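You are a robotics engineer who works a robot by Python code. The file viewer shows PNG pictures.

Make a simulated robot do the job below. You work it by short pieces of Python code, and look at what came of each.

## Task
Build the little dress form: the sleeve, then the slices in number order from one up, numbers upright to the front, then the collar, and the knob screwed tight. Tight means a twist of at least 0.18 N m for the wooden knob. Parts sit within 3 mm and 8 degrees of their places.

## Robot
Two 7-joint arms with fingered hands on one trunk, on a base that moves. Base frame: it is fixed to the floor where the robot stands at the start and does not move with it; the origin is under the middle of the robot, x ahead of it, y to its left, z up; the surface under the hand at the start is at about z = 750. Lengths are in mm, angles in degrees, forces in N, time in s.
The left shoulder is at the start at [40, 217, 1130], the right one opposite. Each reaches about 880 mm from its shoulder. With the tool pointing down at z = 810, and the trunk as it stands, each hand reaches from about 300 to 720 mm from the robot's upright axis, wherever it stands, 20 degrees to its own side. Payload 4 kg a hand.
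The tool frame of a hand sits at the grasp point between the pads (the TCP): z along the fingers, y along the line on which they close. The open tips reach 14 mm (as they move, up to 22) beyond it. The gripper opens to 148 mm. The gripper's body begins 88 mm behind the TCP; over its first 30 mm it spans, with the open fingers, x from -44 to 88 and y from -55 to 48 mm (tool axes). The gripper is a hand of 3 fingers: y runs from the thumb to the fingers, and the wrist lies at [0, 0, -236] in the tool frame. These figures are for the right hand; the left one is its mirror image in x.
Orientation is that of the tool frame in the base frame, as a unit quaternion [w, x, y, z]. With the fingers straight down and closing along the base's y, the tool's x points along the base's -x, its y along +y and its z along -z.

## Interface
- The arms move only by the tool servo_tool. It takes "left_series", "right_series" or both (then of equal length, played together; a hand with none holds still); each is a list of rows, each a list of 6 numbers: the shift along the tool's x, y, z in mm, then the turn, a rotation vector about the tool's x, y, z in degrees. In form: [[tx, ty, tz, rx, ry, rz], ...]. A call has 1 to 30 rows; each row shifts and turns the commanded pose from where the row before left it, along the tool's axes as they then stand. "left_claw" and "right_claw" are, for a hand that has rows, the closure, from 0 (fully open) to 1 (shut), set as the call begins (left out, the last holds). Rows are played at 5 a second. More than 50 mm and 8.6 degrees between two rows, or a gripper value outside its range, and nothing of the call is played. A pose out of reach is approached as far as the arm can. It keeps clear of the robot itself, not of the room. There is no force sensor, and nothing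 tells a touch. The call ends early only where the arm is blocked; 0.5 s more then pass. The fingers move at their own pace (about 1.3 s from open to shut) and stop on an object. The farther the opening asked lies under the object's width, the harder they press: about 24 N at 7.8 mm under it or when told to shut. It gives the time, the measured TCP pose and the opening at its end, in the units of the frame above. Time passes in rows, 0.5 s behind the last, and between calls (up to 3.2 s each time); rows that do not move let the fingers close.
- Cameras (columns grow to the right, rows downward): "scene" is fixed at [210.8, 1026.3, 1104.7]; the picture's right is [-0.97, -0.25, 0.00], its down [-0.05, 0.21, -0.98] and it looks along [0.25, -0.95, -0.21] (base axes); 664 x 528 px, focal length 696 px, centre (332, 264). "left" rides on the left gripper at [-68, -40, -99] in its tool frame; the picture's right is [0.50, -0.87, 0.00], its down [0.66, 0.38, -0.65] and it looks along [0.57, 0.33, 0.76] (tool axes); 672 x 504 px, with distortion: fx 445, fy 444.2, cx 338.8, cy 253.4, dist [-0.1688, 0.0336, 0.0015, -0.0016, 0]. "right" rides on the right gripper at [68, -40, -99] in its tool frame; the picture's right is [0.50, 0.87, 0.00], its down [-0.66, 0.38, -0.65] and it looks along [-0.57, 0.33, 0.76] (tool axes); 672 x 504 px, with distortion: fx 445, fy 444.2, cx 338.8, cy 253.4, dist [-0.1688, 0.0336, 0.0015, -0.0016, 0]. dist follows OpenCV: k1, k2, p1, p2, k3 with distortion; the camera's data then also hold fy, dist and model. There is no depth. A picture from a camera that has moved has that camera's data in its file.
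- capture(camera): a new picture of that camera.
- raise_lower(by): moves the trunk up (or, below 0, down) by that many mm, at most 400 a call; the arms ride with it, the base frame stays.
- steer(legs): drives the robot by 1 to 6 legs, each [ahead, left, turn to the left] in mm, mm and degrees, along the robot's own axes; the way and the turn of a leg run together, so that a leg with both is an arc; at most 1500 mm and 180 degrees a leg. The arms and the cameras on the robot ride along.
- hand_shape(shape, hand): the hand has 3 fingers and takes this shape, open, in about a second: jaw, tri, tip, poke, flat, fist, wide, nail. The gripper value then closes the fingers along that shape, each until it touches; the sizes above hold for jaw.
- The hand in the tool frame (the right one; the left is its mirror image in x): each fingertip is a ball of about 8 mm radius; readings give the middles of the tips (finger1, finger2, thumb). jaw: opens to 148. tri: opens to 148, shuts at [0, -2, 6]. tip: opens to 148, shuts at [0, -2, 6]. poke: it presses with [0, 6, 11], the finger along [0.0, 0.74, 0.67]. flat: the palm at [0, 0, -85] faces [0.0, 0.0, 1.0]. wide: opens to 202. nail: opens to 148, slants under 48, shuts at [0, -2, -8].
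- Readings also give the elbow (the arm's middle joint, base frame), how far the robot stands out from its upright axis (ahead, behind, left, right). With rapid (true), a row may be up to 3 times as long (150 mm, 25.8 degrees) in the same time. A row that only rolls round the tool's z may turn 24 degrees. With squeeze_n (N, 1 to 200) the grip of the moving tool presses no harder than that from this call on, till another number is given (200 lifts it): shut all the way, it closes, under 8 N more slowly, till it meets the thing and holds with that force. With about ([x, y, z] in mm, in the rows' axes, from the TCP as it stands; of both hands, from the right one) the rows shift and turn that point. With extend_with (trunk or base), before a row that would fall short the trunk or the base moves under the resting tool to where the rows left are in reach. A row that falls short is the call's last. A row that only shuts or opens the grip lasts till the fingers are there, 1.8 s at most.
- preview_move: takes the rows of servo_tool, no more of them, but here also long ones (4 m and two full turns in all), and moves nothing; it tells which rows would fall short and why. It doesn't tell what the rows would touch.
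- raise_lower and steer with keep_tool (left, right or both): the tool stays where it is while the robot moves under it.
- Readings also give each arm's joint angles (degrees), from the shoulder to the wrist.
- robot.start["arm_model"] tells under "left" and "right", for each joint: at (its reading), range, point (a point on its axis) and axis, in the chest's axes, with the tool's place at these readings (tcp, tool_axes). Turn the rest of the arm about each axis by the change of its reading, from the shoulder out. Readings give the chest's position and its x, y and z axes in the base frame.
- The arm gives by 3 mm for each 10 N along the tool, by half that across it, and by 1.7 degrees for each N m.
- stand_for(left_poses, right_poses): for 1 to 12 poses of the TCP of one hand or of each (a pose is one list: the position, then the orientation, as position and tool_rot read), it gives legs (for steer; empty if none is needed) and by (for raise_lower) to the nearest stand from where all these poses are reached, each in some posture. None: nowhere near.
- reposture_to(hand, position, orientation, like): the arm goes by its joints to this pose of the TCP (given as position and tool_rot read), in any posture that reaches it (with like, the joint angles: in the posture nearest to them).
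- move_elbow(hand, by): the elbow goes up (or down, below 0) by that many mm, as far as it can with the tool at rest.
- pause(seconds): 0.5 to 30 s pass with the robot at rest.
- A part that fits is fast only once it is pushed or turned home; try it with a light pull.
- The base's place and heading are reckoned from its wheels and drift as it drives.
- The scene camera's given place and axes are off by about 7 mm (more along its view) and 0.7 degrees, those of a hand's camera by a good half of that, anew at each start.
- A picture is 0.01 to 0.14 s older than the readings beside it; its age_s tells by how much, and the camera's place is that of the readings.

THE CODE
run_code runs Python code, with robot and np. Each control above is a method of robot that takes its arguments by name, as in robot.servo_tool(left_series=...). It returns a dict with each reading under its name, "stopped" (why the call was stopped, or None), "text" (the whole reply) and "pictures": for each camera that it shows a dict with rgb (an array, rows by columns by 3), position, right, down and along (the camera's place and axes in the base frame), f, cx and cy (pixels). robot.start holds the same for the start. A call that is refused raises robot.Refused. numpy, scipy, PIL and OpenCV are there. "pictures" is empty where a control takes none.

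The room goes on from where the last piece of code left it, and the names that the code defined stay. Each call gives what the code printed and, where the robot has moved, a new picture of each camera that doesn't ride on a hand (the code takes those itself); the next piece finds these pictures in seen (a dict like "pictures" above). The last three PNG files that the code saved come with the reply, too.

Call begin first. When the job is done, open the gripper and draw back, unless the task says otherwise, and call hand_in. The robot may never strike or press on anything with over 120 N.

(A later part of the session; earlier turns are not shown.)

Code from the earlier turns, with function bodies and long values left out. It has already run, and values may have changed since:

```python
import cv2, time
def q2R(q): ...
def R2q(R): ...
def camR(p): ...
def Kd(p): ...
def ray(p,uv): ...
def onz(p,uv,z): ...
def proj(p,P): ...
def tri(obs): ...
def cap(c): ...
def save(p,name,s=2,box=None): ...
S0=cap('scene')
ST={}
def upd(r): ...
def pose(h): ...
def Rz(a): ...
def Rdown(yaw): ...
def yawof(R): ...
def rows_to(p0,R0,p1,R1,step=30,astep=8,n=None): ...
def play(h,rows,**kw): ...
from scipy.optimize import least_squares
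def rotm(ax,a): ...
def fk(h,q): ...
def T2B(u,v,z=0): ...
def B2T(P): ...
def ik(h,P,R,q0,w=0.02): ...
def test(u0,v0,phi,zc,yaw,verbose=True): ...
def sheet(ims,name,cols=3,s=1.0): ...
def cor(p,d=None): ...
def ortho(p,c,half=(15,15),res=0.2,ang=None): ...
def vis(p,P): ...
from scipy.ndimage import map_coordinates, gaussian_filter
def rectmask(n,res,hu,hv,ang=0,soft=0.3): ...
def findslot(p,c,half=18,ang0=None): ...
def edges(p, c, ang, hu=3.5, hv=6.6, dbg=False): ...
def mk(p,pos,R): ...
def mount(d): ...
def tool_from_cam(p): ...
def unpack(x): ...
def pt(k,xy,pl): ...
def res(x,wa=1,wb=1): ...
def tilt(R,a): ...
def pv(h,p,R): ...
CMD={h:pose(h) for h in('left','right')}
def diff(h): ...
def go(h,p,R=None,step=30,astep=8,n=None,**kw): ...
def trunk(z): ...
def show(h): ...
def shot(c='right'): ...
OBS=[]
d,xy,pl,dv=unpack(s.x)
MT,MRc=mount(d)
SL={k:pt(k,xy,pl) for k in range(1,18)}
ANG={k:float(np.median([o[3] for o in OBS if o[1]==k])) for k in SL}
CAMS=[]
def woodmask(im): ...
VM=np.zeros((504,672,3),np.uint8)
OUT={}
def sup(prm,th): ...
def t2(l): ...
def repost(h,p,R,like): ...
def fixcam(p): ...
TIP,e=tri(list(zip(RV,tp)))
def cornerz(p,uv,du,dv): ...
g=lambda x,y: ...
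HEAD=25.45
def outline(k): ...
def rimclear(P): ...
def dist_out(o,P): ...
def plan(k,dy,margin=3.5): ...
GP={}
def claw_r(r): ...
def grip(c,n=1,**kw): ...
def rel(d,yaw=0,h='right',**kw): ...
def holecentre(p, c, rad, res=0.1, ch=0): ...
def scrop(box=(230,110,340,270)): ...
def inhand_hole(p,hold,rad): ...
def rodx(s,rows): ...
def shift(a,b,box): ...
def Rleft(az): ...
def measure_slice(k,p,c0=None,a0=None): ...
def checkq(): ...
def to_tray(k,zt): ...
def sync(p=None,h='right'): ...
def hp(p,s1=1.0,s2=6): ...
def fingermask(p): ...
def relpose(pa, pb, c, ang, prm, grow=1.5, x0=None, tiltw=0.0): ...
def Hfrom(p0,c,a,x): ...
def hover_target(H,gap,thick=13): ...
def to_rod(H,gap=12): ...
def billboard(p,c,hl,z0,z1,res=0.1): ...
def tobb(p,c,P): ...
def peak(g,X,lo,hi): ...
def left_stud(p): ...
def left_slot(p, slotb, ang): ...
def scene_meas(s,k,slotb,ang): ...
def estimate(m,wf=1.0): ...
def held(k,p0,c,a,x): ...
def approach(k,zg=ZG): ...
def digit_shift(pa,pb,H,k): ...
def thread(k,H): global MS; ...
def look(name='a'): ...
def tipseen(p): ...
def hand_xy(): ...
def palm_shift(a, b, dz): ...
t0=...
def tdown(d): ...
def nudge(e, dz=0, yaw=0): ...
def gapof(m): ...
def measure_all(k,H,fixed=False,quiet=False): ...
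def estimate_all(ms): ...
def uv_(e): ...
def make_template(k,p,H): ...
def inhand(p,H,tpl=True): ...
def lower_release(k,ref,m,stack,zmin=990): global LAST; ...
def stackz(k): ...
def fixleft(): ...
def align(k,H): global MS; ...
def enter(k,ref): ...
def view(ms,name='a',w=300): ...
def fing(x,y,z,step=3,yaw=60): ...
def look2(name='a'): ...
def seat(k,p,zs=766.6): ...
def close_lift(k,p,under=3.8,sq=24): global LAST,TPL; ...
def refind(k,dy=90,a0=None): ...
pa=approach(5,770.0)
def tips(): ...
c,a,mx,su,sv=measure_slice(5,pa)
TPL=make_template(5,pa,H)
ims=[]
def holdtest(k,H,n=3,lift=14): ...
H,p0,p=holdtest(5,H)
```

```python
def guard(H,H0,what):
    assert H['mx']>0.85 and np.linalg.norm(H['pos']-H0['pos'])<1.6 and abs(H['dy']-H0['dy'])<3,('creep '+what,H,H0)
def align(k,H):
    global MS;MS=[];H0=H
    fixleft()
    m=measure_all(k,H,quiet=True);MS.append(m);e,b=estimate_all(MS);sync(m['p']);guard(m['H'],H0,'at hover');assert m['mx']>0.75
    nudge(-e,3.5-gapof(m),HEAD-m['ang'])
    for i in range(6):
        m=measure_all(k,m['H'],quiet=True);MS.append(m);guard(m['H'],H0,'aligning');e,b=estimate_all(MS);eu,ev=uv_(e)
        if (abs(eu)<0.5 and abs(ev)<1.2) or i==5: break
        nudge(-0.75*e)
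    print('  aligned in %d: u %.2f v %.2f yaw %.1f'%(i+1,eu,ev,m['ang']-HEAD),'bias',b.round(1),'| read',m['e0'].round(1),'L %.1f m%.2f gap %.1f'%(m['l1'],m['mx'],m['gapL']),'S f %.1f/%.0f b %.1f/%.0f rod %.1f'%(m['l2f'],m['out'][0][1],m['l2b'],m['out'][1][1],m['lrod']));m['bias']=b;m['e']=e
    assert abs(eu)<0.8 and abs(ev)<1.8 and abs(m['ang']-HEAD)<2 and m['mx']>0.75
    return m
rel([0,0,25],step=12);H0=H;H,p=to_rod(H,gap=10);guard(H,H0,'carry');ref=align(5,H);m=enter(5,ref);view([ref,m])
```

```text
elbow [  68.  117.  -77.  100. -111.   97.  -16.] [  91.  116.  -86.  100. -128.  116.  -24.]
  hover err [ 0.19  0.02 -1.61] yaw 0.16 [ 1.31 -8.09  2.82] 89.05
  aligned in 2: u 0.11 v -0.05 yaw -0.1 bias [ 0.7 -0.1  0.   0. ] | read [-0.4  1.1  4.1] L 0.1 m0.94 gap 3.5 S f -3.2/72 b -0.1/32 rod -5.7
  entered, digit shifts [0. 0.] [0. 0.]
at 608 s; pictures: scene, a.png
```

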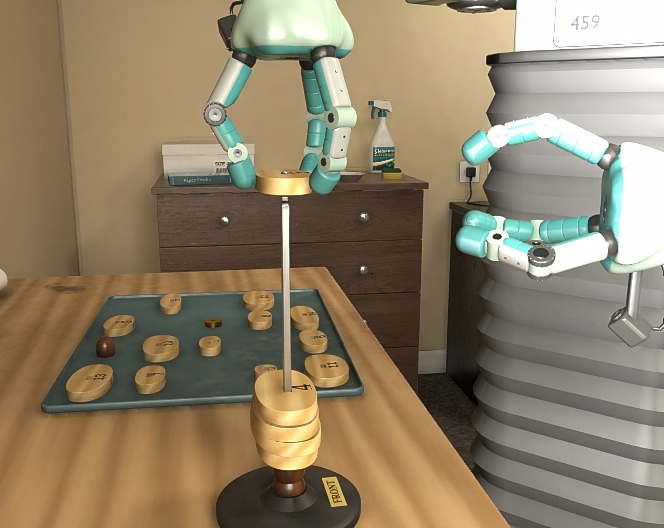

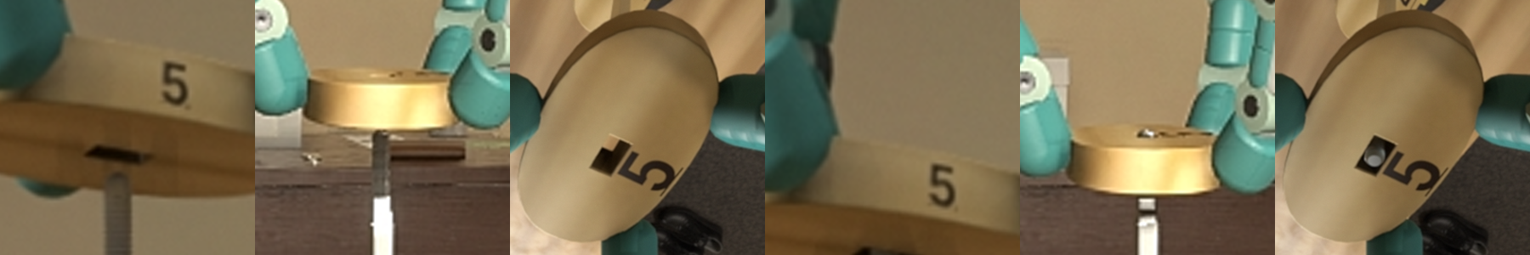

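```python
lower_release(5,ref,m,stackz(4))
SL0={k:pt(k,xy,pl) for k in range(1,18)};ANG0={k:float(np.median([o[3] for o in OBS if o[1]==k])) for k in SL}
def hull(k,dz):
    res_=0.25;acc=np.ones((321,521));cnt=np.zeros((321,521));c0=SL0[k]+[0,0,dz]
    for p in CAMS:
        if np.linalg.norm(p['position']-c0)>400: continue
        q=dict(p);q['rgb']=VM;W=ortho(q,c0,(40,65),res_,ANG0[k])[...,0]>250
        m_=woodmask(ortho(p,c0,(40,65),res_,ANG0[k]));acc=np.where(W,np.minimum(acc,m_),acc);cnt+=W
    m_=((gaussian_filter(acc,1)>0.04)&(cnt>0)).astype(np.uint8)
    m_=cv2.morphologyEx(m_,cv2.MORPH_CLOSE,cv2.getStructuringElement(cv2.MORPH_ELLIPSE,(21,21)));m_[140:200,225:295]=1
    n_,lab=cv2.connectedComponents(m_);m_=(lab==lab[160,260]).astype(np.uint8)
    cs,_=cv2.findContours(m_,cv2.RETR_EXTERNAL,cv2.CHAIN_APPROX_NONE);c=max(cs,key=len)[:,0]
    U=-(c[:,1]-160)*res_;V=-(c[:,0]-260)*res_
    def f(x):
        x=np.r_[x,2.35];th=np.arctan2(V,U-x[0]);return np.hypot(U-x[0],V)-np.hypot(*(sup(x,th)-[x[0],0]).T)
    s_=least_squares(f,OUT[k][:3],loss='cauchy',f_scale=0.3);return s_.x
HB={}
for k in range(3,18):
    HB[k]=[hull(k,dz) for dz in (0,-6,-12)];print(k,*[h.round(1) for h in HB[k]])
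save(S0,'a',4,(40,270,370,410))
```

```text
bottom 1026.6 digit shift [0. 0.] 1.00
  bottom 1012.2 digit shift [0.  0.2] 0.99
  bottom 972.9 digit shift [0.  0.2] 0.95
3 [ 2.4 51.9 28.9] [ 2.4 52.6 29.2] [ 2.3 52.1 28.6]
4 [ 1.6 47.4 27.1] [ 1.7 47.8 27.8] [ 2.2 47.7 27.7]
5 [ 0.5 42.2 23.9] [ 0.5 42.7 24.5] [ 0.4 42.7 23.6]
6 [-0.4 37.8 21.6] [-0.4 38.7 21.5] [-0.5 39.2 20.5]
7 [-0.9 34.5 19.6] [-0.7 36.7 19.9] [-0.7 35.5 19.3]
8 [-0.8 35.8 20.4] [-0.7 36.2 20.9] [-0.9 35.6 20.3]
9 [-1.3 38.5 23. ] [-1.3 39.  23.5] [-1.  38.5 23.1]
10 [-2.6 42.8 26.4] [-2.5 43.  26.8] [-2.6 42.7 26. ]
11 [-7.5 49.3 33.1] [-6.8 53.1 33.7] [-8.  55.7 32.4]
12 [-3.1 46.4 28.8] [-3.8 47.3 29.9] [-5.  47.9 30.4]
13 [-0.7 48.7 26.7] [-0.6 50.6 27.2] [-0.3 49.1 27.2]
14 [ 1.3 54.1 23. ] [ 0.8 54.1 24.1] [-0.3 54.4 24.6]
15 [ 2.4 47.8 18.9] [ 2.8 49.9 19.9] [ 2.7 50.8 18.7]
16 [ 2.  29.1 16.4] [ 2.  29.8 16.6] [ 2.1 29.8 16.1]
17 [ 0.9 16.6 15.6] [ 0.9 17.1 15.7] [ 1.  17.8 15. ]
at 618 s; pictures: scene, a.png
```

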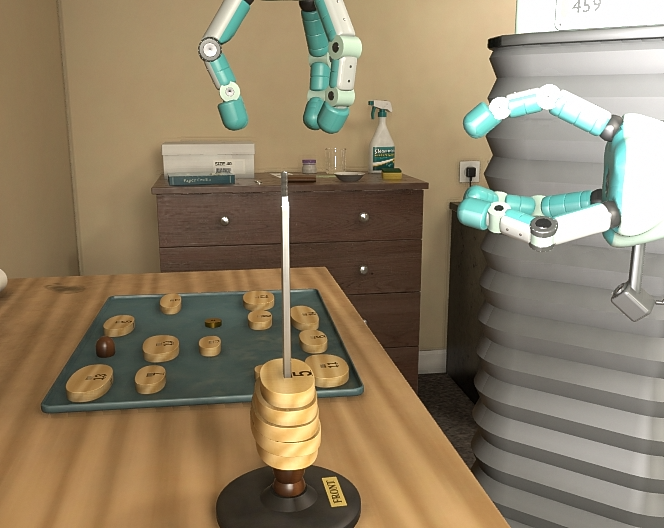

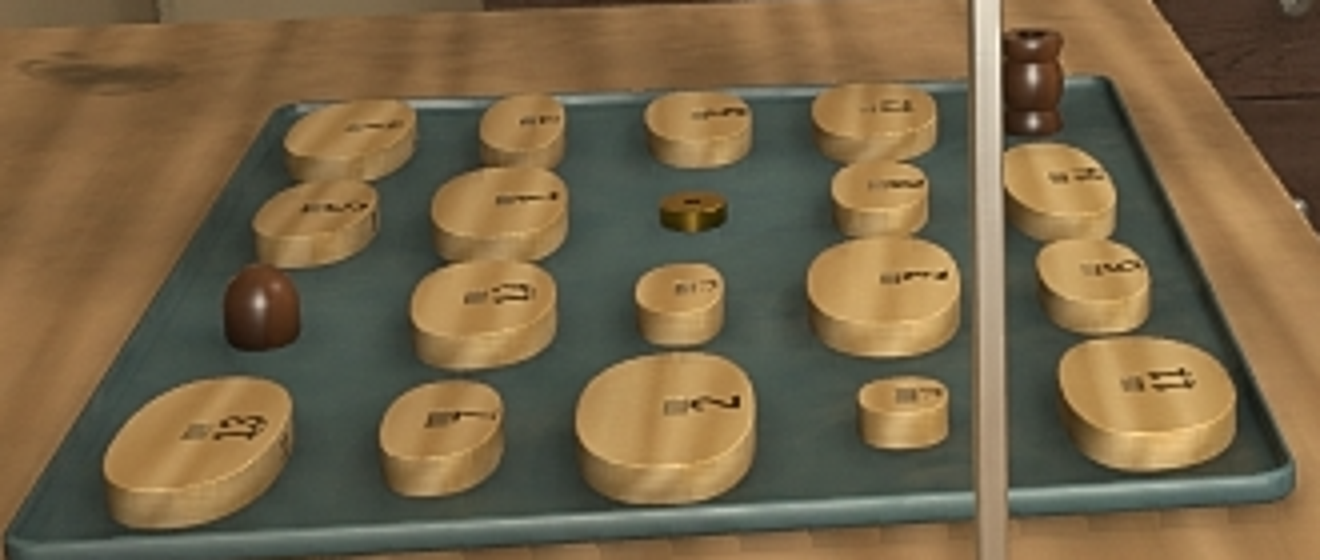

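```python
def pick(k,zt,steps=(1.0,-0.8,-2.6),zg=769.8,fresh=True):
    global TPL,LAST
    if fresh: to_tray(k,zt)
    pa=approach(k,zg)
    c,a,mx,su,sv=measure_slice(k,pa);H=dict(pos=pa['Rf'].T@(c-pa['Pf']),dy=yawof(pa['Rf'])-a)
    zc=0.5*H['pos'][2]+0.5*3.1;H['pos']=MT+(H['pos']-MT)*(zc-MT[2])/(H['pos'][2]-MT[2]);H=inhand(pa,H,False)
    H['dy']=0.5*H['dy']+0.5*(yawof(pa['Rf'])-ANG[k]);TPL=make_template(k,pa,H);Hb=H
    for d in steps:
        grip(claw_r(GP[k]['r']+d),squeeze_n=24);p=fixcam(shot());H=inhand(p,H)
    print('  before',Hb['pos'].round(1),'%.1f'%Hb['dy'],'closed',H['pos'][:2].round(1),'%.1f %.2f'%(H['dy'],H['mx']),'asked %.1f'%(GP[k]['r']+d),tips());LAST=[pa,p]
    assert H['mx']>0.85 and abs(H['dy']-Hb['dy'])<8,'squirmed'
    return lift_test(k,H)
def lift_test(k,H):
    global LAST
    sync();rel([0,0,14],step=4);p0=fixcam(shot());H1=inhand(p0,H);LAST=LAST[:2]+[p0]
    assert H1['mx']>0.85 and np.linalg.norm(H1['pos']-H['pos'])<2.5,('moved on lift',H1)
    for j in range(6): nudge(np.array([1,-1])*(-1)**j*1.0)
    p=fixcam(shot());H2=inhand(p,H1);c=p0['Pf']+p0['Rf']@H1['pos'];x=relpose(p0,p,c,yawof(p0['Rf'])-H1['dy'],OUT[k]);LAST[2]=p
    print('  lifted',H1['pos'][:2].round(1),'%.1f %.2f'%(H1['dy'],H1['mx']),'shaken',H2['pos'][:2].round(1),'%.1f %.2f'%(H2['dy'],H2['mx']),x.round(1))
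    assert H2['mx']>0.88 and np.linalg.norm(H2['pos']-H1['pos'])<0.7 and np.hypot(x[3],x[4])<2.2,'creeps'
    rel([0,0,25],step=12);return H2
def place(k,H):
    global ref,m
    H0=H;H,p=to_rod(H,gap=10);guard(H,H0,'carry');ref=align(k,H);m=enter(k,ref);view([ref,m])
    lower_release(k,ref,m,stackz(k-1))
H=pick(6,1220);place(6,H)
```

```text
at slice: err [-0.27  0.34 -0.85] tries 2
  before [ 0.1 -6.3  3.8] 90.2 closed [-0.3 -6.3] 89.9 1.00 asked 33.0 r [33.1 33.3 33.2] az [-1.1  1.   1.6] z [6.1 6.4 6.2]
  lifted [-0.  -6.2] 89.5 1.00 shaken [ 0.6 -6.4] 89.3 0.98 [-0.1  0.  -0.7 -1.5 -2.   0.3]
Traceback (most recent call last):
  File "code76", line 27, in <module>
    H=pick(6,1220);place(6,H)
  File "code76", line 13, in pick
    return lift_test(k,H)
  File "code76", line 21, in lift_test
    assert H2['mx']>0.88 and np.linalg.norm(H2['pos']-H1['pos'])<0.7 and np.hypot(x[3],x[4])<2.2,'creeps'
           ^^^^^^^^^^^^^^^^^^^^^^^^^^^^^^^^^^^^^^^^^^^^^^^^^^^^^^^^^^^^^^^^^^^^^^^^^^^^^^^^^^^^^
AssertionError: creeps
at 648 s; pictures: scene
```

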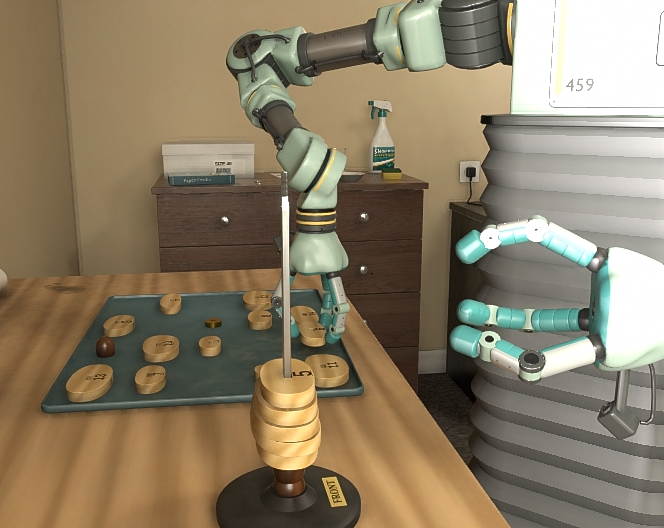

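```python
def setdown(k,dz=14):
    rel([0,0,-dz+0.5],step=3);grip(claw_r(GP[k]['r']+3.5));rel([0,0,55],step=15);refind(k,GP[k]['dy'])
    go('right',np.r_[GP[k]['C'][:2],825],Rdown(GP[k]['yaw']))
def seat(k,p):
    for i in range(3):
        sync(p);rel([0,0,-1.4],n=2);p2=fixcam(shot())
        c,a,mx,su,sv=measure_slice(k,p);x=relpose(p,p2,c,a,OUT[k],tiltw=10);p=p2
        if x[2]<0.8: break
    print('  seated after',i+1,'last drop %.1f, z read %.1f'%(x[2],p['Pf'][2]));return p
def pick(k,zt,steps=(1.0,-0.8,-2.6),zg=770.3,fresh=True):
    global TPL,LAST
    if fresh: to_tray(k,zt)
    pa=approach(k,zg);pa=seat(k,pa)
    c,a,mx,su,sv=measure_slice(k,pa);H=dict(pos=pa['Rf'].T@(c-pa['Pf']),dy=yawof(pa['Rf'])-a)
    zc=2.7;H['pos']=MT+(H['pos']-MT)*(zc-MT[2])/(H['pos'][2]-MT[2]);H=inhand(pa,H,False)
    H['dy']=0.5*H['dy']+0.5*(yawof(pa['Rf'])-ANG[k]);TPL=make_template(k,pa,H);Hb=H
    for d in steps:
        grip(claw_r(GP[k]['r']+d),squeeze_n=24);p=fixcam(shot());H=inhand(p,H)
    print('  before',Hb['pos'].round(1),'%.1f'%Hb['dy'],'closed',H['pos'][:2].round(1),'%.1f %.2f'%(H['dy'],H['mx']),'asked %.1f'%(GP[k]['r']+d),tips());LAST=[pa,p]
    assert H['mx']>0.85 and abs(H['dy']-Hb['dy'])<8,'squirmed'
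    return lift_test(k,H)
setdown(6);H=pick(6,1220,steps=(0.6,-1.2,-3.0),fresh=False);sheet([q['rgb'][40:380,130:560] for q in LAST],'a',3,0.9)
```

```text
refound [ 0.64 -0.9   0.  ] 0.7 0.96 7.06 13.34
  clearance nb 27.3 rim 5.5
  at slice: err [-0.34 -0.94  0.46] tries 2
  seated after 1 last drop 0.3, z read 769.8
  before [ 0.8 -6.5  2.7] 90.3 closed [ 7.4 -7.5] 111.5 0.53 asked 32.6 r [26.8 29.7 31.2] az [ 1.7 -2.9 -0.9] z [3.7 5.4 5.2]
Traceback (most recent call last):
  File "code77", line 23, in <module>
    setdown(6);H=pick(6,1220,steps=(0.6,-1.2,-3.0),fresh=False);sheet([q['rgb'][40:380,130:560] for q in LAST],'a',3,0.9)
                 ~~~~^^^^^^^^^^^^^^^^^^^^^^^^^^^^^^^^^^^^^^^^^^
  File "code77", line 21, in pick
    assert H['mx']>0.85 and abs(H['dy']-Hb['dy'])<8,'squirmed'
           ^^^^^^^^^^^^^^^^^^^^^^^^^^^^^^^^^^^^^^^^
AssertionError: squirmed
at 665 s; pictures: scene
```

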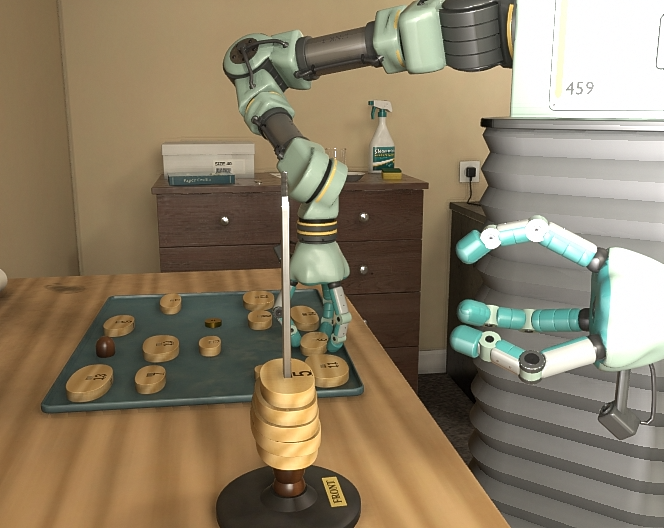

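```python
a_=[q['rgb'][40:380,130:560] for q in LAST]
def reopen(k):
    grip(claw_r(GP[k]['r']+8));sync();rel([0,0,55],step=15);refind(k,GP[k]['dy'])
    go('right',np.r_[GP[k]['C'][:2],825],Rdown(GP[k]['yaw']),right_claw=claw_r(GP[k]['r']+3.5));refind(k,GP[k]['dy'])
def prepare(k,pa):
    global TPL
    c,a,mx,su,sv=measure_slice(k,pa);H=dict(pos=pa['Rf'].T@(c-pa['Pf']),dy=yawof(pa['Rf'])-a)
    zc=0.5*H['pos'][2]+0.5*3.0;H['pos']=MT+(H['pos']-MT)*(zc-MT[2])/(H['pos'][2]-MT[2]);H=inhand(pa,H,False)
    H['dy']=0.5*H['dy']+0.5*(yawof(pa['Rf'])-ANG[k]);TPL=make_template(k,pa,H);return H
reopen(6);pa=approach(6,769.6);H=prepare(6,pa);print(H,tips())
t0=ST['t'];grip(1.0,squeeze_n=5)
for i in range(3):
    p=fixcam(shot());H=inhand(p,H);print('%.1f'%(ST['t']-t0),tips(),ST['right_finger_gap'],H['pos'][:2],'%.1f %.2f'%(H['dy'],H['mx']));grip(1.0,n=5)
sheet(a_+[p['rgb'][40:380,130:560]],'a',3,0.9)
```

```text
refound [-14.98  -1.16   0.  ] -25.9 0.70 5.85 12.79
Traceback (most recent call last):
  File "code78", line 11, in <module>
    reopen(6);pa=approach(6,769.6);H=prepare(6,pa);print(H,tips())
    ~~~~~~^^^
  File "code78", line 4, in reopen
    grip(claw_r(GP[k]['r']+8));sync();rel([0,0,55],step=15);refind(k,GP[k]['dy'])
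                                                            ~~~~~~^^^^^^^^^^^^^^^
  File "code72", line 9, in refind
    assert mx>0.8;SL[k]=c;ANG[k]=a;GP[k]=plan(k,dy);print('  clearance nb %.1f rim %.1f'%(GP[k]['nb'],GP[k]['rim']));sync(p);return p
           ^^^^^^
AssertionError
at 669 s; pictures: scene
```

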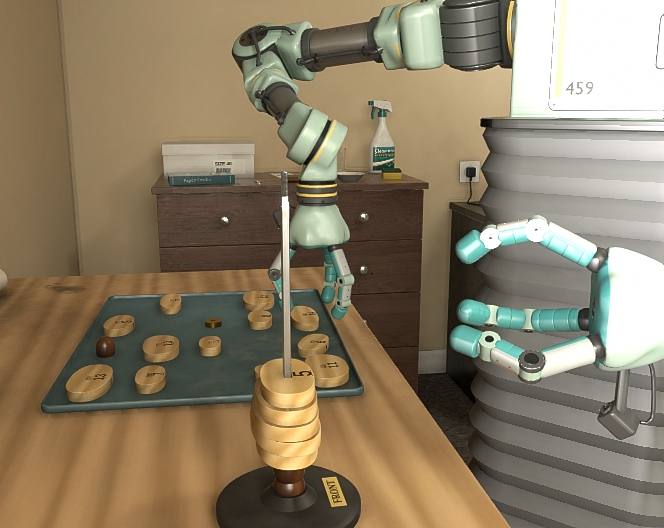

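```python
p=fixcam(shot());sheet(a_+[p['rgb'][0:340,130:560],cv2.resize(ortho(p,SL[6],(50,63),0.3),(430,340))],'a',4,0.85)
```

```text
at 669 s; pictures: scene, a.png
```

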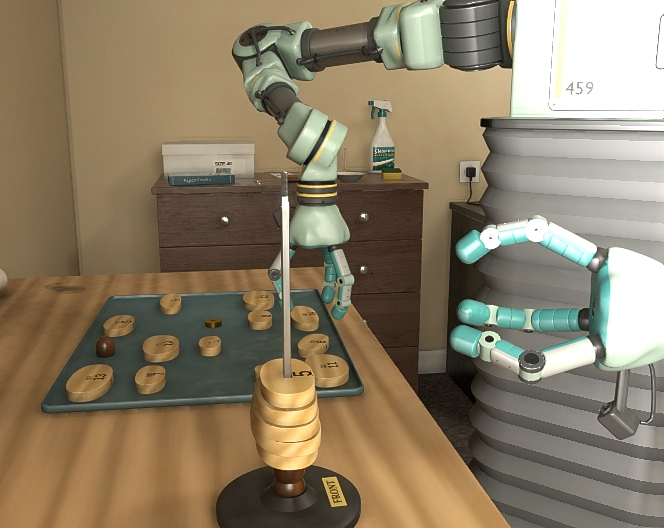

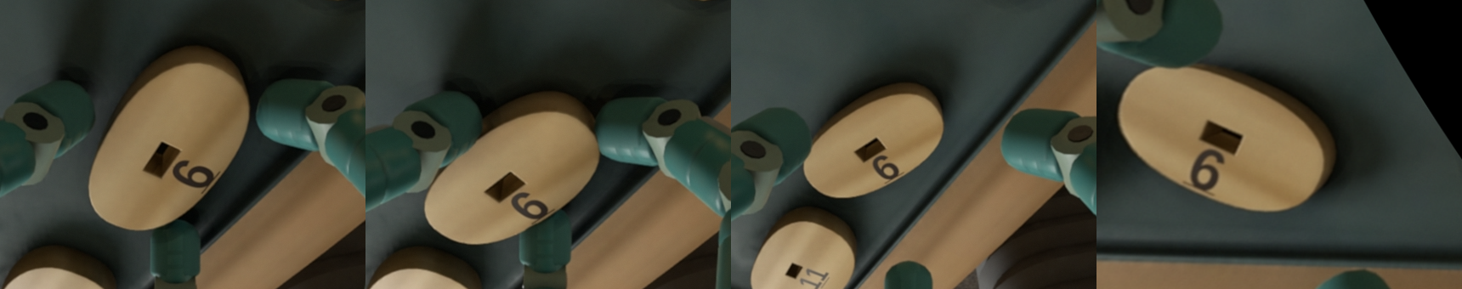

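```python
def tplfit(q,c,ang):
    res=0.15;g=np.log(ortho(q,c,(36,30),res,ang)[...,0].astype(np.float32)+15);nu,nv=g.shape[0]//2,g.shape[1]//2
    x=np.zeros(3);U,V=TPL['U'],TPL['V'];Bm=np.c_[np.ones(len(U)),U/10,V/10]
    for sg,T in((6,TPL['g2']),(1.5,TPL['g'])):
        G=gaussian_filter(g,sg);A=np.c_[T,Bm];Pi=np.linalg.pinv(A)
        def f(x):
            c_,s=np.cos(np.radians(x[2])),np.sin(np.radians(x[2]));u=c_*U-s*V+x[0];v=s*U+c_*V+x[1]
            y=map_coordinates(G,[nu-u/res,nv-v/res],order=1,mode='nearest');co=Pi@y;return (y-A@co)/max(co[0],0.2)
        s_=least_squares(f,x,jac=lambda x:np.array([(f(x+e*0.05)-f(x-e*0.05))/0.1 for e in np.eye(3)]).T,loss='soft_l1',f_scale=0.1,max_nfev=30);x=s_.x
    return c+Rz(ang)@[x[0],x[1],0],ang+x[2],1-np.var(s_.fun)/np.var(T)
c,a,mx=tplfit(p,SL[6]+T2B(2.4,20),2.0);print(B2T(c),a,mx)
SL[6]=c;ANG[6]=a;GP[6]=plan(6,90);print(GP[6],plan(6,270-240))
```

```text
[ 469.91 -135.11  766.1 ] -0.3690516512408748 0.9663945930963147
{'C': array([478.06,  67.74, 766.1 ]), 'off': np.float64(-6.184273351298998), 'r': np.float64(35.560549793977565), 'yaw': np.float64(89.63094834875912), 'dy': 90, 'nb': np.float64(6.578657449798495), 'rim': np.float64(-2.334386724175147)} {'C': array([489.73,  67.67, 766.1 ]), 'off': np.float64(5.49275146443179), 'r': np.float64(35.560963352677994), 'yaw': np.float64(29.630948348759127), 'dy': 30, 'nb': np.float64(37.65086628093044), 'rim': np.float64(3.618521773460941)}
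at 669 s; pictures: none, as the robot has not moved
```

```python
_go=go
def uy(R): return (yawof(R)+20)%360-20
def go(h,p,R=None,step=30,astep=8,n=None,**kw):
    p0,R0=CMD[h]
    if h=='right' and R is not None and R[2,2]<-0.99 and R0[2,2]<-0.99 and abs(uy(R)-uy(R0))>140:
        _go(h,(p0+np.array(p,float))/2,Rdown((uy(R)+uy(R0))/2),step,astep,None,**kw)
    return _go(h,p,R,step,astep,n,**kw)
def measure_slice(k,p,c0=None,a0=None):
    if TPLK==k:
        c,a,mx=tplfit(p,SL[k],ANG[k]);return c,a,mx,0,0
    c,a,mx=findslot(p,SL[k],half=12,ang0=ANG[k]);c,a,su,sv=edges(p,c,a);return c,a,mx,su,sv
TPLK=6
GP[6]=plan(6,270);print(GP[6]);sync(p)
go('right',np.r_[GP[6]['C'][:2],835],Rdown(GP[6]['yaw']),right_claw=claw_r(GP[6]['r']+3));show('right')
def prepare(k,pa):
    global TPL,TPLK
    c,a,mx,su,sv=measure_slice(k,pa);H=dict(pos=pa['Rf'].T@(c-pa['Pf']),dy=(yawof(pa['Rf'])-a)%360)
    zc=0.5*H['pos'][2]+0.5*3.0;H['pos']=MT+(H['pos']-MT)*(zc-MT[2])/(H['pos'][2]-MT[2])
    if TPLK!=k: H['dy']=0.5*H['dy']+0.5*((yawof(pa['Rf'])-ANG[k])%360)
    TPL=make_template(k,pa,H);TPLK=k;return H
pa=approach(6,769.6);H=prepare(6,pa);print(H,tips())
t0=ST['t'];grip(1.0,squeeze_n=5)
for i in range(3):
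    p=fixcam(shot());H=inhand(p,H);print('%.1f'%(ST['t']-t0),tips(),ST['right_finger_gap'],H['pos'][:2],'%.1f %.2f'%(H['dy'],H['mx']));grip(1.0,n=5)
sheet([q['rgb'][40:380,130:560] for q in (pa,p)],'a',2,0.9)
```

```text
{'C': array([489.73,  67.67, 766.1 ]), 'off': np.float64(5.493120238993025), 'r': np.float64(35.56054979397755), 'yaw': np.float64(269.63094834875915), 'dy': 270, 'nb': np.float64(37.652158898081076), 'rim': np.float64(3.6182574021577807)}
right T [ 477.  -138.2  833.8] yaw -90.3 dif [ 2.27  0.13 -1.2   0.24 -0.08  0.04] gap 60.5 q [  75   85 -113  139 -144   79  -72] chest z 1221.4
Traceback (most recent call last):
  File "code81", line 22, in <module>
    pa=approach(6,769.6);H=prepare(6,pa);print(H,tips())
  File "code50", line 7, in approach
    assert mx>0.7 and abs(a-ANG[k])<3 and np.linalg.norm((c-SL[k])[:2])<3,(mx,a,c-SL[k])
           ^^^^^^^^^^^^^^^^^^^^^^^^^^^^^^^^^^^^^^^^^^^^^^^^^^^^^^^^^^^^^^
AssertionError: (np.float64(0.742654750707413), np.float64(2.783237287581833), array([0.  , 0.63, 0.  ]))
at 678 s; pictures: scene
```

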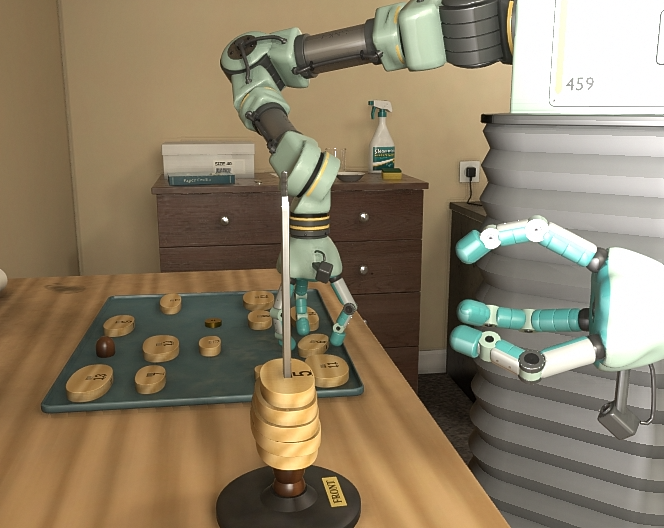

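```python
TPLK=None;p=fixcam(shot());c,a,mx,su,sv=measure_slice(6,p);print(c-SL[6],a,mx,su,sv)
assert mx>0.8 and abs(su-7.1)<0.5
SL[6]=c;ANG[6]=a;GP[6]=plan(6,270)
pa=approach(6,769.6);H=prepare(6,pa);print(H,tips())
t0=ST['t'];grip(1.0,squeeze_n=5)
for i in range(3):
    p=fixcam(shot());H=inhand(p,H);print('%.1f'%(ST['t']-t0),tips(),ST['right_finger_gap'],H['pos'][:2],'%.1f %.2f'%(H['dy'],H['mx']));grip(1.0,n=5)
sheet([q['rgb'][40:380,130:560] for q in (pa,p)],'a',2,0.9)
```

```text
[-0.18  0.54  0.  ] -0.837903102067573 0.7920346856117249 7.212148516649072 12.97818450479864
Traceback (most recent call last):
  File "code82", line 3, in <module>
    assert mx>0.8 and abs(su-7.1)<0.5
           ^^^^^^^^^^^^^^^^^^^^^^^^^^
AssertionError
at 678 s; pictures: scene
```

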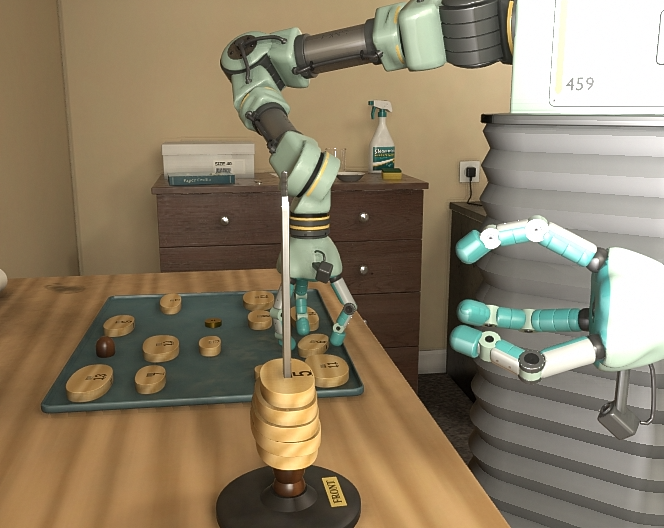

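```python
def approach(k,zg=769.6):
    g=GP[k]
    for z,st in((800,15),(778,10),(zg,3)):
        p=fixcam(shot());c,a,mx,su,sv=measure_slice(k,p)
        assert mx>0.6 and abs(a-ANG[k])<3 and np.linalg.norm((c-SL[k])[:2])<3,(mx,a,c-SL[k])
        tg=np.r_[(c+Rz(ANG[k])[:,0]*(g['off']+g.get('du',0)))[:2],z];sync(p)
        go('right',tg,Rdown(g['yaw']) if z==800 else None,step=st)
    for i in range(3):
        p=fixcam(shot());c,a,mx,su,sv=measure_slice(k,p);tg=np.r_[(c+Rz(ANG[k])[:,0]*(g['off']+g.get('du',0)))[:2],zg];e=tg-p['Pf']
        if i==2 or (np.linalg.norm(e[:2])<1.4 and e[2]>-0.6): break
        sync(p);rel([e[0],e[1],min(e[2],0.3)])
    print('  at slice: err',e,'tries',i+1,'slot %.2f %.1f %.1f'%(mx,su,sv));return p
sync(p);pa=approach(6,769.6);H=prepare(6,pa);print(H,tips())
t0=ST['t'];grip(1.0,squeeze_n=5)
for i in range(3):
    p=fixcam(shot());H=inhand(p,H);print('%.1f'%(ST['t']-t0),tips(),ST['right_finger_gap'],H['pos'][:2],'%.1f %.2f'%(H['dy'],H['mx']));grip(1.0,n=5)
sheet([q['rgb'][40:380,130:560] for q in (pa,p)],'a',2,0.9)
```

```text
at slice: err [-0.09  0.75  0.12] tries 2 slot 0.78 7.3 13.0
{'pos': array([ 0.89, -5.66,  3.18]), 'dy': np.float64(270.1880929034305)} r [37.9 37.5 39.6] az [ 0.1 -0.9  0.1] z [5.8 5.9 5.9]
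1.9 r [29.9 31.1 33.1] az [ 1.  -0.8  0.7] z [5.3 4.7 6.2] 49.1 [ 1.34 -6.68] 268.1 0.94
3.8 r [30.6 30.  33.6] az [-1.7  0.2 -1.4] z [4.9 4.9 5.9] 49.2 [ 1.44 -7.32] 268.1 0.92
5.4 r [30.6 30.  33.6] az [-1.7  0.2 -1.4] z [4.9 4.9 5.9] 49.2 [ 1.45 -7.32] 268.0 0.92
at 691 s; pictures: scene, a.png
```

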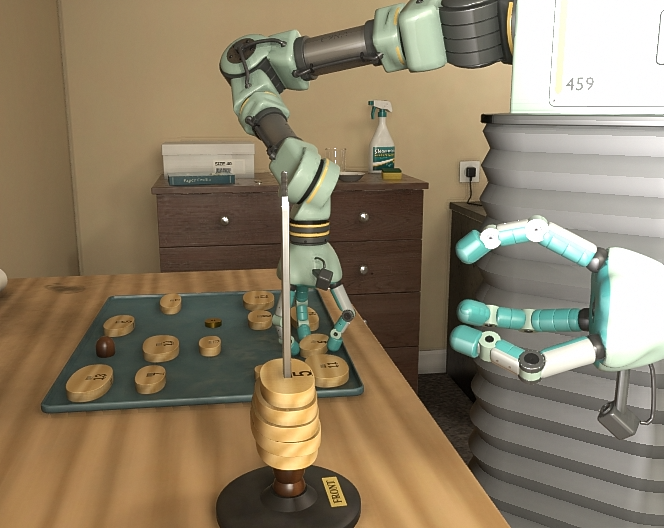

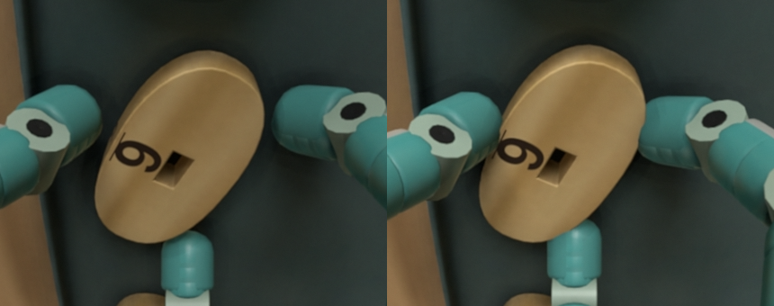

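```python
H,p0,p=holdtest(6,H)
sheet([q['rgb'][40:380,130:560] for q in (p0,p)],'a',2,0.9)
```

```text
lifted r [30.6 30.  33.6] az [-1.7  0.2 -1.4] z [4.9 4.9 5.9] [ 1.49 -7.36] 267.9 0.91
  shaken r [30.6 30.  33.6] az [-1.7  0.2 -1.4] z [4.9 4.9 5.9] [ 1.5  -7.36] 267.9 0.91 [ 0.  0. -0. -0.  0.  0.]
  shaken r [30.6 30.  33.6] az [-1.7  0.2 -1.4] z [4.9 4.9 5.9] [ 1.5  -7.37] 268.0 0.91 [-0.  0. -0.  0. -0.  0.]
  shaken r [30.6 30.  33.6] az [-1.7  0.2 -1.4] z [4.9 4.9 5.9] [ 1.5  -7.37] 267.9 0.91 [-0.  0.  0.  0. -0.  0.]
at 709 s; pictures: scene, a.png
```

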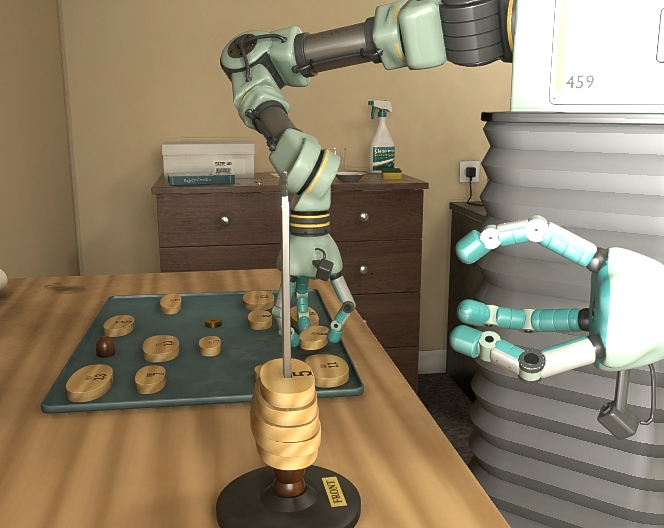

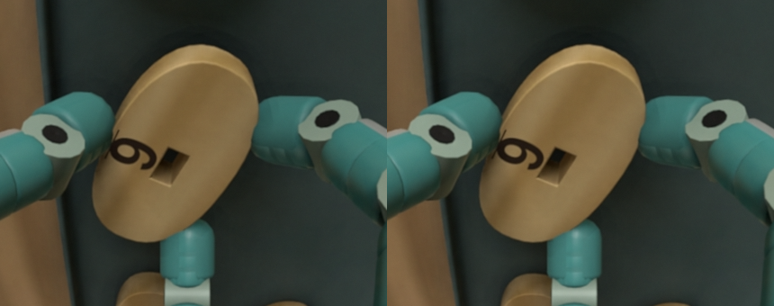

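```python
_ma=measure_all
def measure_all(k,H,fixed=False,quiet=False):
    m=_ma(k,H,fixed,quiet);m['ang']=(m['ang']+180)%360-180;return m
TPL=make_template(6,p,H);H=inhand(p,H);sync(p)
rel([0,0,25],step=12);place(6,H);show('right')
```

```text
hover err [ 0.09 -1.82  0.9 ] yaw 0.32 [ 1.58 -7.27  3.18] 268.31
  aligned in 5: u 0.16 v -0.36 yaw 0.3 bias [-1.1 -0.1 -0.1  0. ] | read [-0.6  0.2  3.7] L 0.2 m0.93 gap 3.4 S f -0.3/65 b -1.7/4 rod -5.7
  entered, digit shifts [0. 0.] [0.2 0. ]
  bottom 1027.3 digit shift [0.2 0.2] 0.99
  bottom 1011.2 digit shift [0.2 0. ] 0.99
  bottom 973.3 digit shift [0.2 0. ] 0.99
right T [ 554.8  265.8 1103.8] yaw -65.9 dif [-0.1 -2.3 -1.2  0.   0.   0. ] gap 66.4 q [  94   24  -93   76 -121  109 -119] chest z 1315.4
at 745 s; pictures: scene, a.png
```

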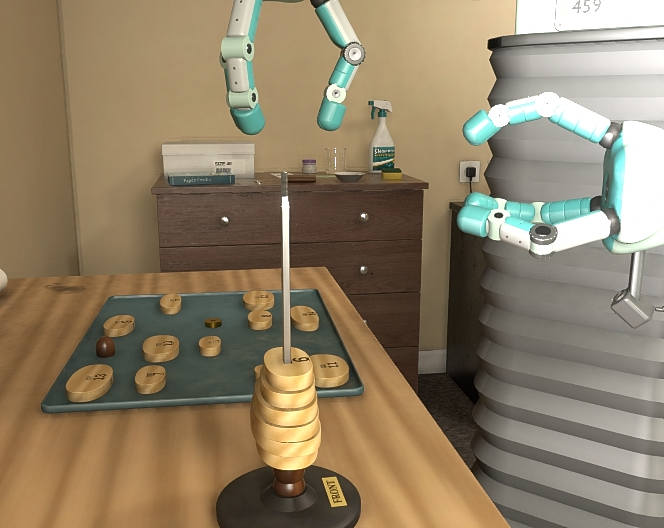

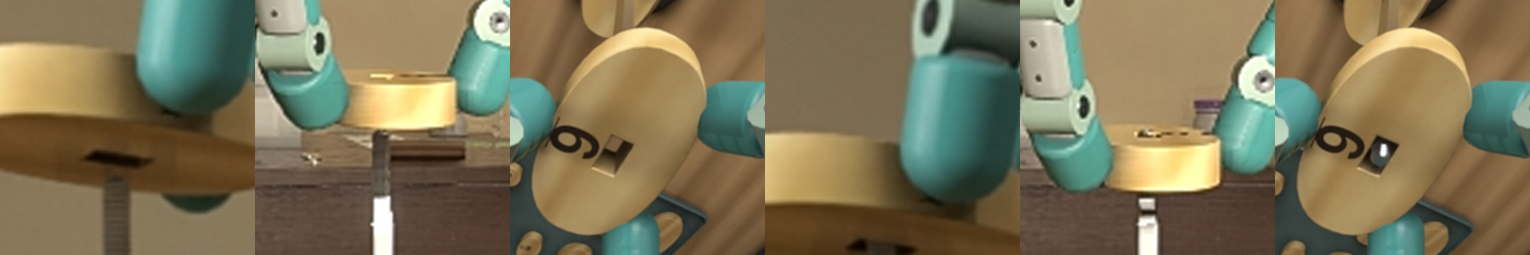

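```python
TIP=TIP+[-0.7,0.5,0]
def pick(k,zt,fresh=True):
    global TPL,LAST
    if fresh: to_tray(k,zt)
    pa=approach(k);H=prepare(k,pa);Hb=H
    grip(1.0,squeeze_n=5);grip(1.0,n=6);p=fixcam(shot());H=inhand(p,H);LAST=[pa,p]
    print('  before',Hb['pos'].round(1),'%.1f'%Hb['dy'],'closed',H['pos'][:2].round(1),'%.1f %.2f'%(H['dy'],H['mx']),'r-model',(np.hypot(*np.array(ST['right_fingertips'])[:,:2].T)-GP[k]['r']).round(1))
    assert H['mx']>0.8 and abs(H['dy']-Hb['dy'])<8,'squirmed'
    TPL=make_template(k,p,H)
    return lift_test(k,H)
def lift_test(k,H):
    global LAST
    sync();rel([0,0,14],step=4);p0=fixcam(shot());H1=inhand(p0,H);LAST=LAST[:2]+[p0]
    assert H1['mx']>0.85 and np.linalg.norm(H1['pos']-H['pos'])<2.5,('moved on lift',H1)
    for j in range(4): nudge(np.array([1,-1])*(-1)**j*1.0)
    p=fixcam(shot());H2=inhand(p,H1);c=p0['Pf']+p0['Rf']@H1['pos'];x=relpose(p0,p,c,yawof(p0['Rf'])-H1['dy'],OUT[k]);LAST[2]=p
    print('  lifted',H1['pos'][:2].round(1),'%.1f %.2f'%(H1['dy'],H1['mx']),'shaken',H2['pos'][:2].round(1),'%.1f'%H2['dy'],'tilt',x[3:5].round(1))
    assert H2['mx']>0.88 and np.linalg.norm(H2['pos']-H1['pos'])<0.7 and np.hypot(x[3],x[4])<2.2,'creeps'
    rel([0,0,25],step=12);return H2
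H=pick(7,1180);place(7,H)
```

```text
at slice: err [ 0.29  1.19 -0.35] tries 2 slot 0.93 7.2 13.5
  before [-0.8 -7.3  3.3] 90.3 closed [ 0.1 -4.9] 86.6 1.00 r-model [-4.3 -2.1 -3.1]
  lifted [ 0.2 -5.4] 86.5 1.00 shaken [ 0.2 -5.4] 86.5 tilt [0. 0.]
  elbow [  73.   74.  -66.  111. -134.  122.   40.] [  49.   67.  -33.  111. -157.  146.   22.]
  hover err [1.38 0.89 0.85] yaw 0.19 [ 0.21 -5.51  3.25] 86.93
  aligned in 2: u -0.46 v -0.23 yaw 0.3 bias [ 0.7 -0.4  0.   0.4] | read [-0.8  0.3  3.2] L 0.4 m0.94 gap 4.1 S f -2.8/27 b 0.7/22 rod -6.2
  entered, digit shifts [0.2 0. ] [0.2 0. ]
  bottom 1026.7 digit shift [0.2 0. ] 0.99
  bottom 1012.2 digit shift [0.4 0. ] 0.98
  bottom 973.0 digit shift [0.4 0. ] 0.91
at 806 s; pictures: scene, a.png
```

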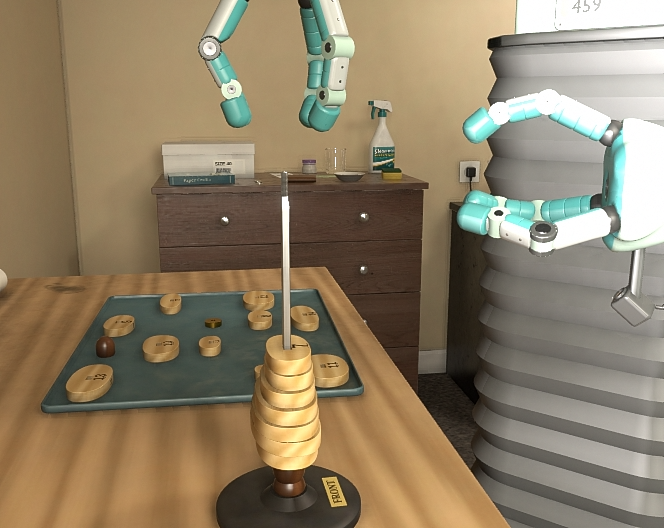

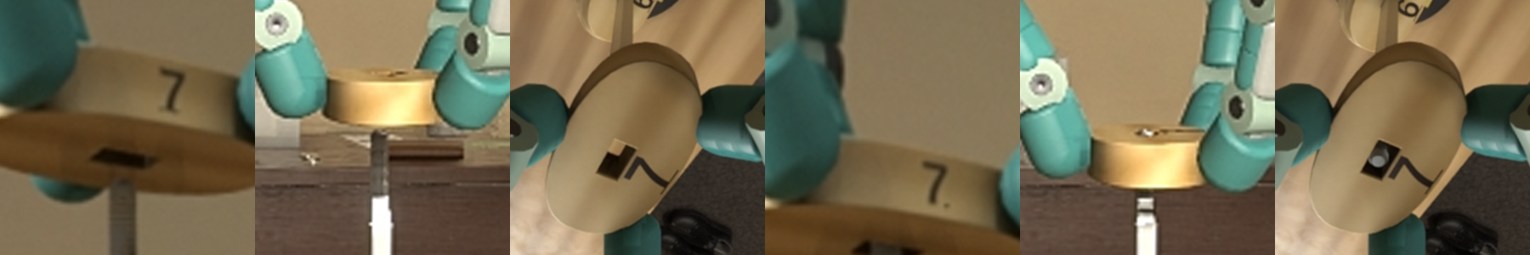

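```python
def to_rod(H,gap=12):
    sync();P=CMD['right'][0];u,v,z=B2T(P)
    go('right',T2B(np.clip(u,560,720),v,900),step=25) if (u<560 or u>720) else go('right',np.r_[P[:2],900],step=25)
    go('right',T2B(630,min(v,-60),965),step=25)
    q=ST['right_joint angles']
    if q[0]<75 and q[1]>92: upd(robot.move_elbow(hand='right',by=-50))
    trunk(1315);sync()
    tg,R=hover_target(H,gap)
    t=pv('right',np.r_[tg[:2],1115],R)
    if not t.startswith('every'): print(t);raise RuntimeError('reach')
    go('right',T2B(590,130,1118),R,step=30);checkq()
    p=fixcam(shot());sync(p);go('right',np.r_[tg[:2],1112],R,step=25)
    p=fixcam(shot());sync(p);H0=H;H=inhand(p,H);guard(H,H0,'carry');tg,R=hover_target(H,gap);go('right',tg,R,step=8)
    p=fixcam(shot());H=inhand(p,H)
    return H,p
for k in (9,11,14): GP[k]['m']=2.5
VV=[]
for k,zt in((8,1200),(9,1165)):
    print(k);H=pick(k,zt);place(k,H);VV+=[ref,m]
view(VV)
```

```text
8
  at slice: err [ 0.05  0.73 -0.33] tries 1 slot 0.96 7.3 13.7
  before [-0.4 -6.9  3.4] 90.2 closed [ 0. -7.] 90.5 1.00 r-model [-4.4 -5.4 -2.3]
  lifted [ 0.1 -7.1] 90.3 1.00 shaken [ 0.1 -7.1] 90.3 tilt [0. 0.]
  aligned in 2: u 0.37 v 1.18 yaw 0.1 bias [ 0.1 -0.4  0.   0.4] | read [0.3 1.6 4.1] L -1.2 m0.93 gap 4.7 S f -3.0/52 b 0.3/22 rod -6.2
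  entered, digit shifts [0. 0.] [0. 0.]
  bottom 1027.2 digit shift [ 0.  -0.2] 0.98
  bottom 1011.0 digit shift [0. 0.] 0.97
  bottom 974.2 digit shift [ 0.  -0.2] 0.91
9
  at slice: err [-0.24 -0.97  0.5 ] tries 2 slot 0.95 7.3 13.4
  before [ 0.7 -6.5  2.8] 89.9 closed [ 3.  -7.9] 83.8 0.99 r-model [-3.8 -5.3 -3. ]
  lifted [ 2.7 -7.7] 84.1 1.00 shaken [ 3.  -6.8] 82.1 tilt [-0.2 -0.6]
Traceback (most recent call last):
  File "code87", line 20, in <module>
    print(k);H=pick(k,zt);place(k,H);VV+=[ref,m]
               ~~~~^^^^^^
  File "code86", line 11, in pick
    return lift_test(k,H)
  File "code86", line 19, in lift_test
    assert H2['mx']>0.88 and np.linalg.norm(H2['pos']-H1['pos'])<0.7 and np.hypot(x[3],x[4])<2.2,'creeps'
           ^^^^^^^^^^^^^^^^^^^^^^^^^^^^^^^^^^^^^^^^^^^^^^^^^^^^^^^^^^^^^^^^^^^^^^^^^^^^^^^^^^^^^
AssertionError: creeps
at 893 s; pictures: scene, a.png
```

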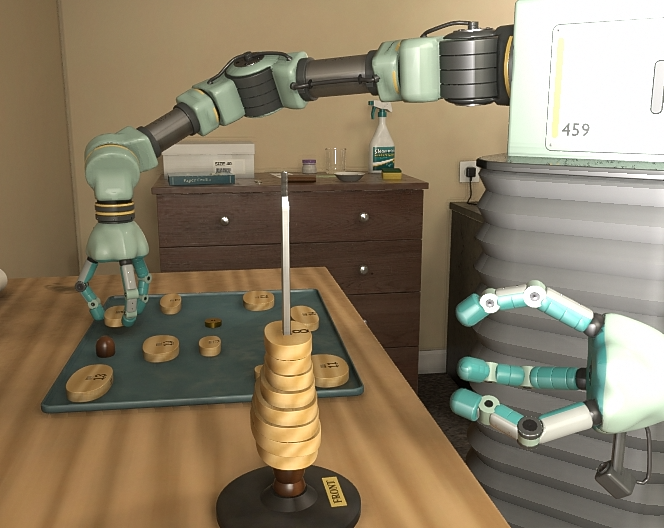

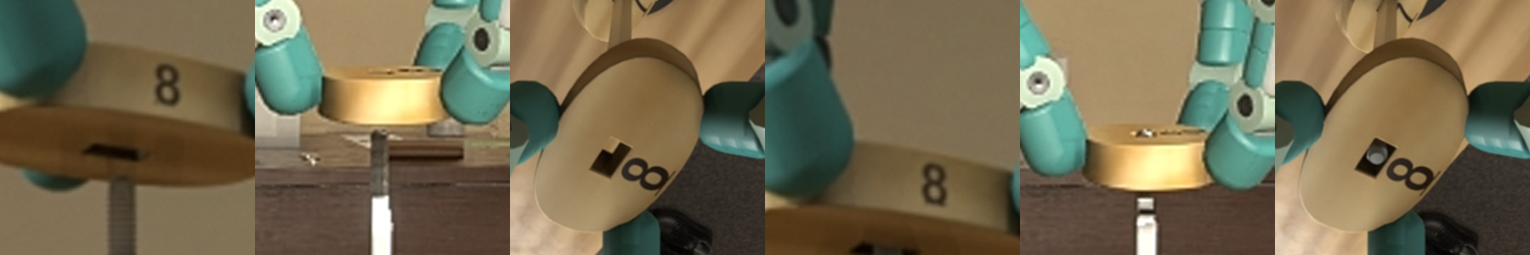

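```python
H=inhand(LAST[2],dict(pos=np.array([3,-6.8,2.8]),dy=82.1))
H,p0,p=holdtest(9,H,3,lift=0.5)
sheet([q['rgb'][40:380,130:560] for q in (LAST[0],p)],'a',2,0.9)
```

```text
lifted r [33.7 32.2 34. ] az [-1.1  1.6  0. ] z [4.3 4.8 6.1] [ 2.99 -6.83] 82.1 1.00
  shaken r [33.7 32.2 34. ] az [-1.1  1.6  0. ] z [4.3 4.8 6.1] [ 3.   -6.83] 82.1 0.99 [-0.  0. -0. -0. -0.  0.]
  shaken r [33.7 32.2 34. ] az [-1.1  1.6  0. ] z [4.3 4.8 6.1] [ 2.99 -6.83] 82.1 1.00 [-0.  0. -0.  0.  0.  0.]
  shaken r [33.7 32.2 34. ] az [-1.1  1.6  0. ] z [4.3 4.8 6.1] [ 2.99 -6.83] 82.1 1.00 [-0.   0.   0.  -0.  -0.   0.1]
at 910 s; pictures: scene, a.png
```

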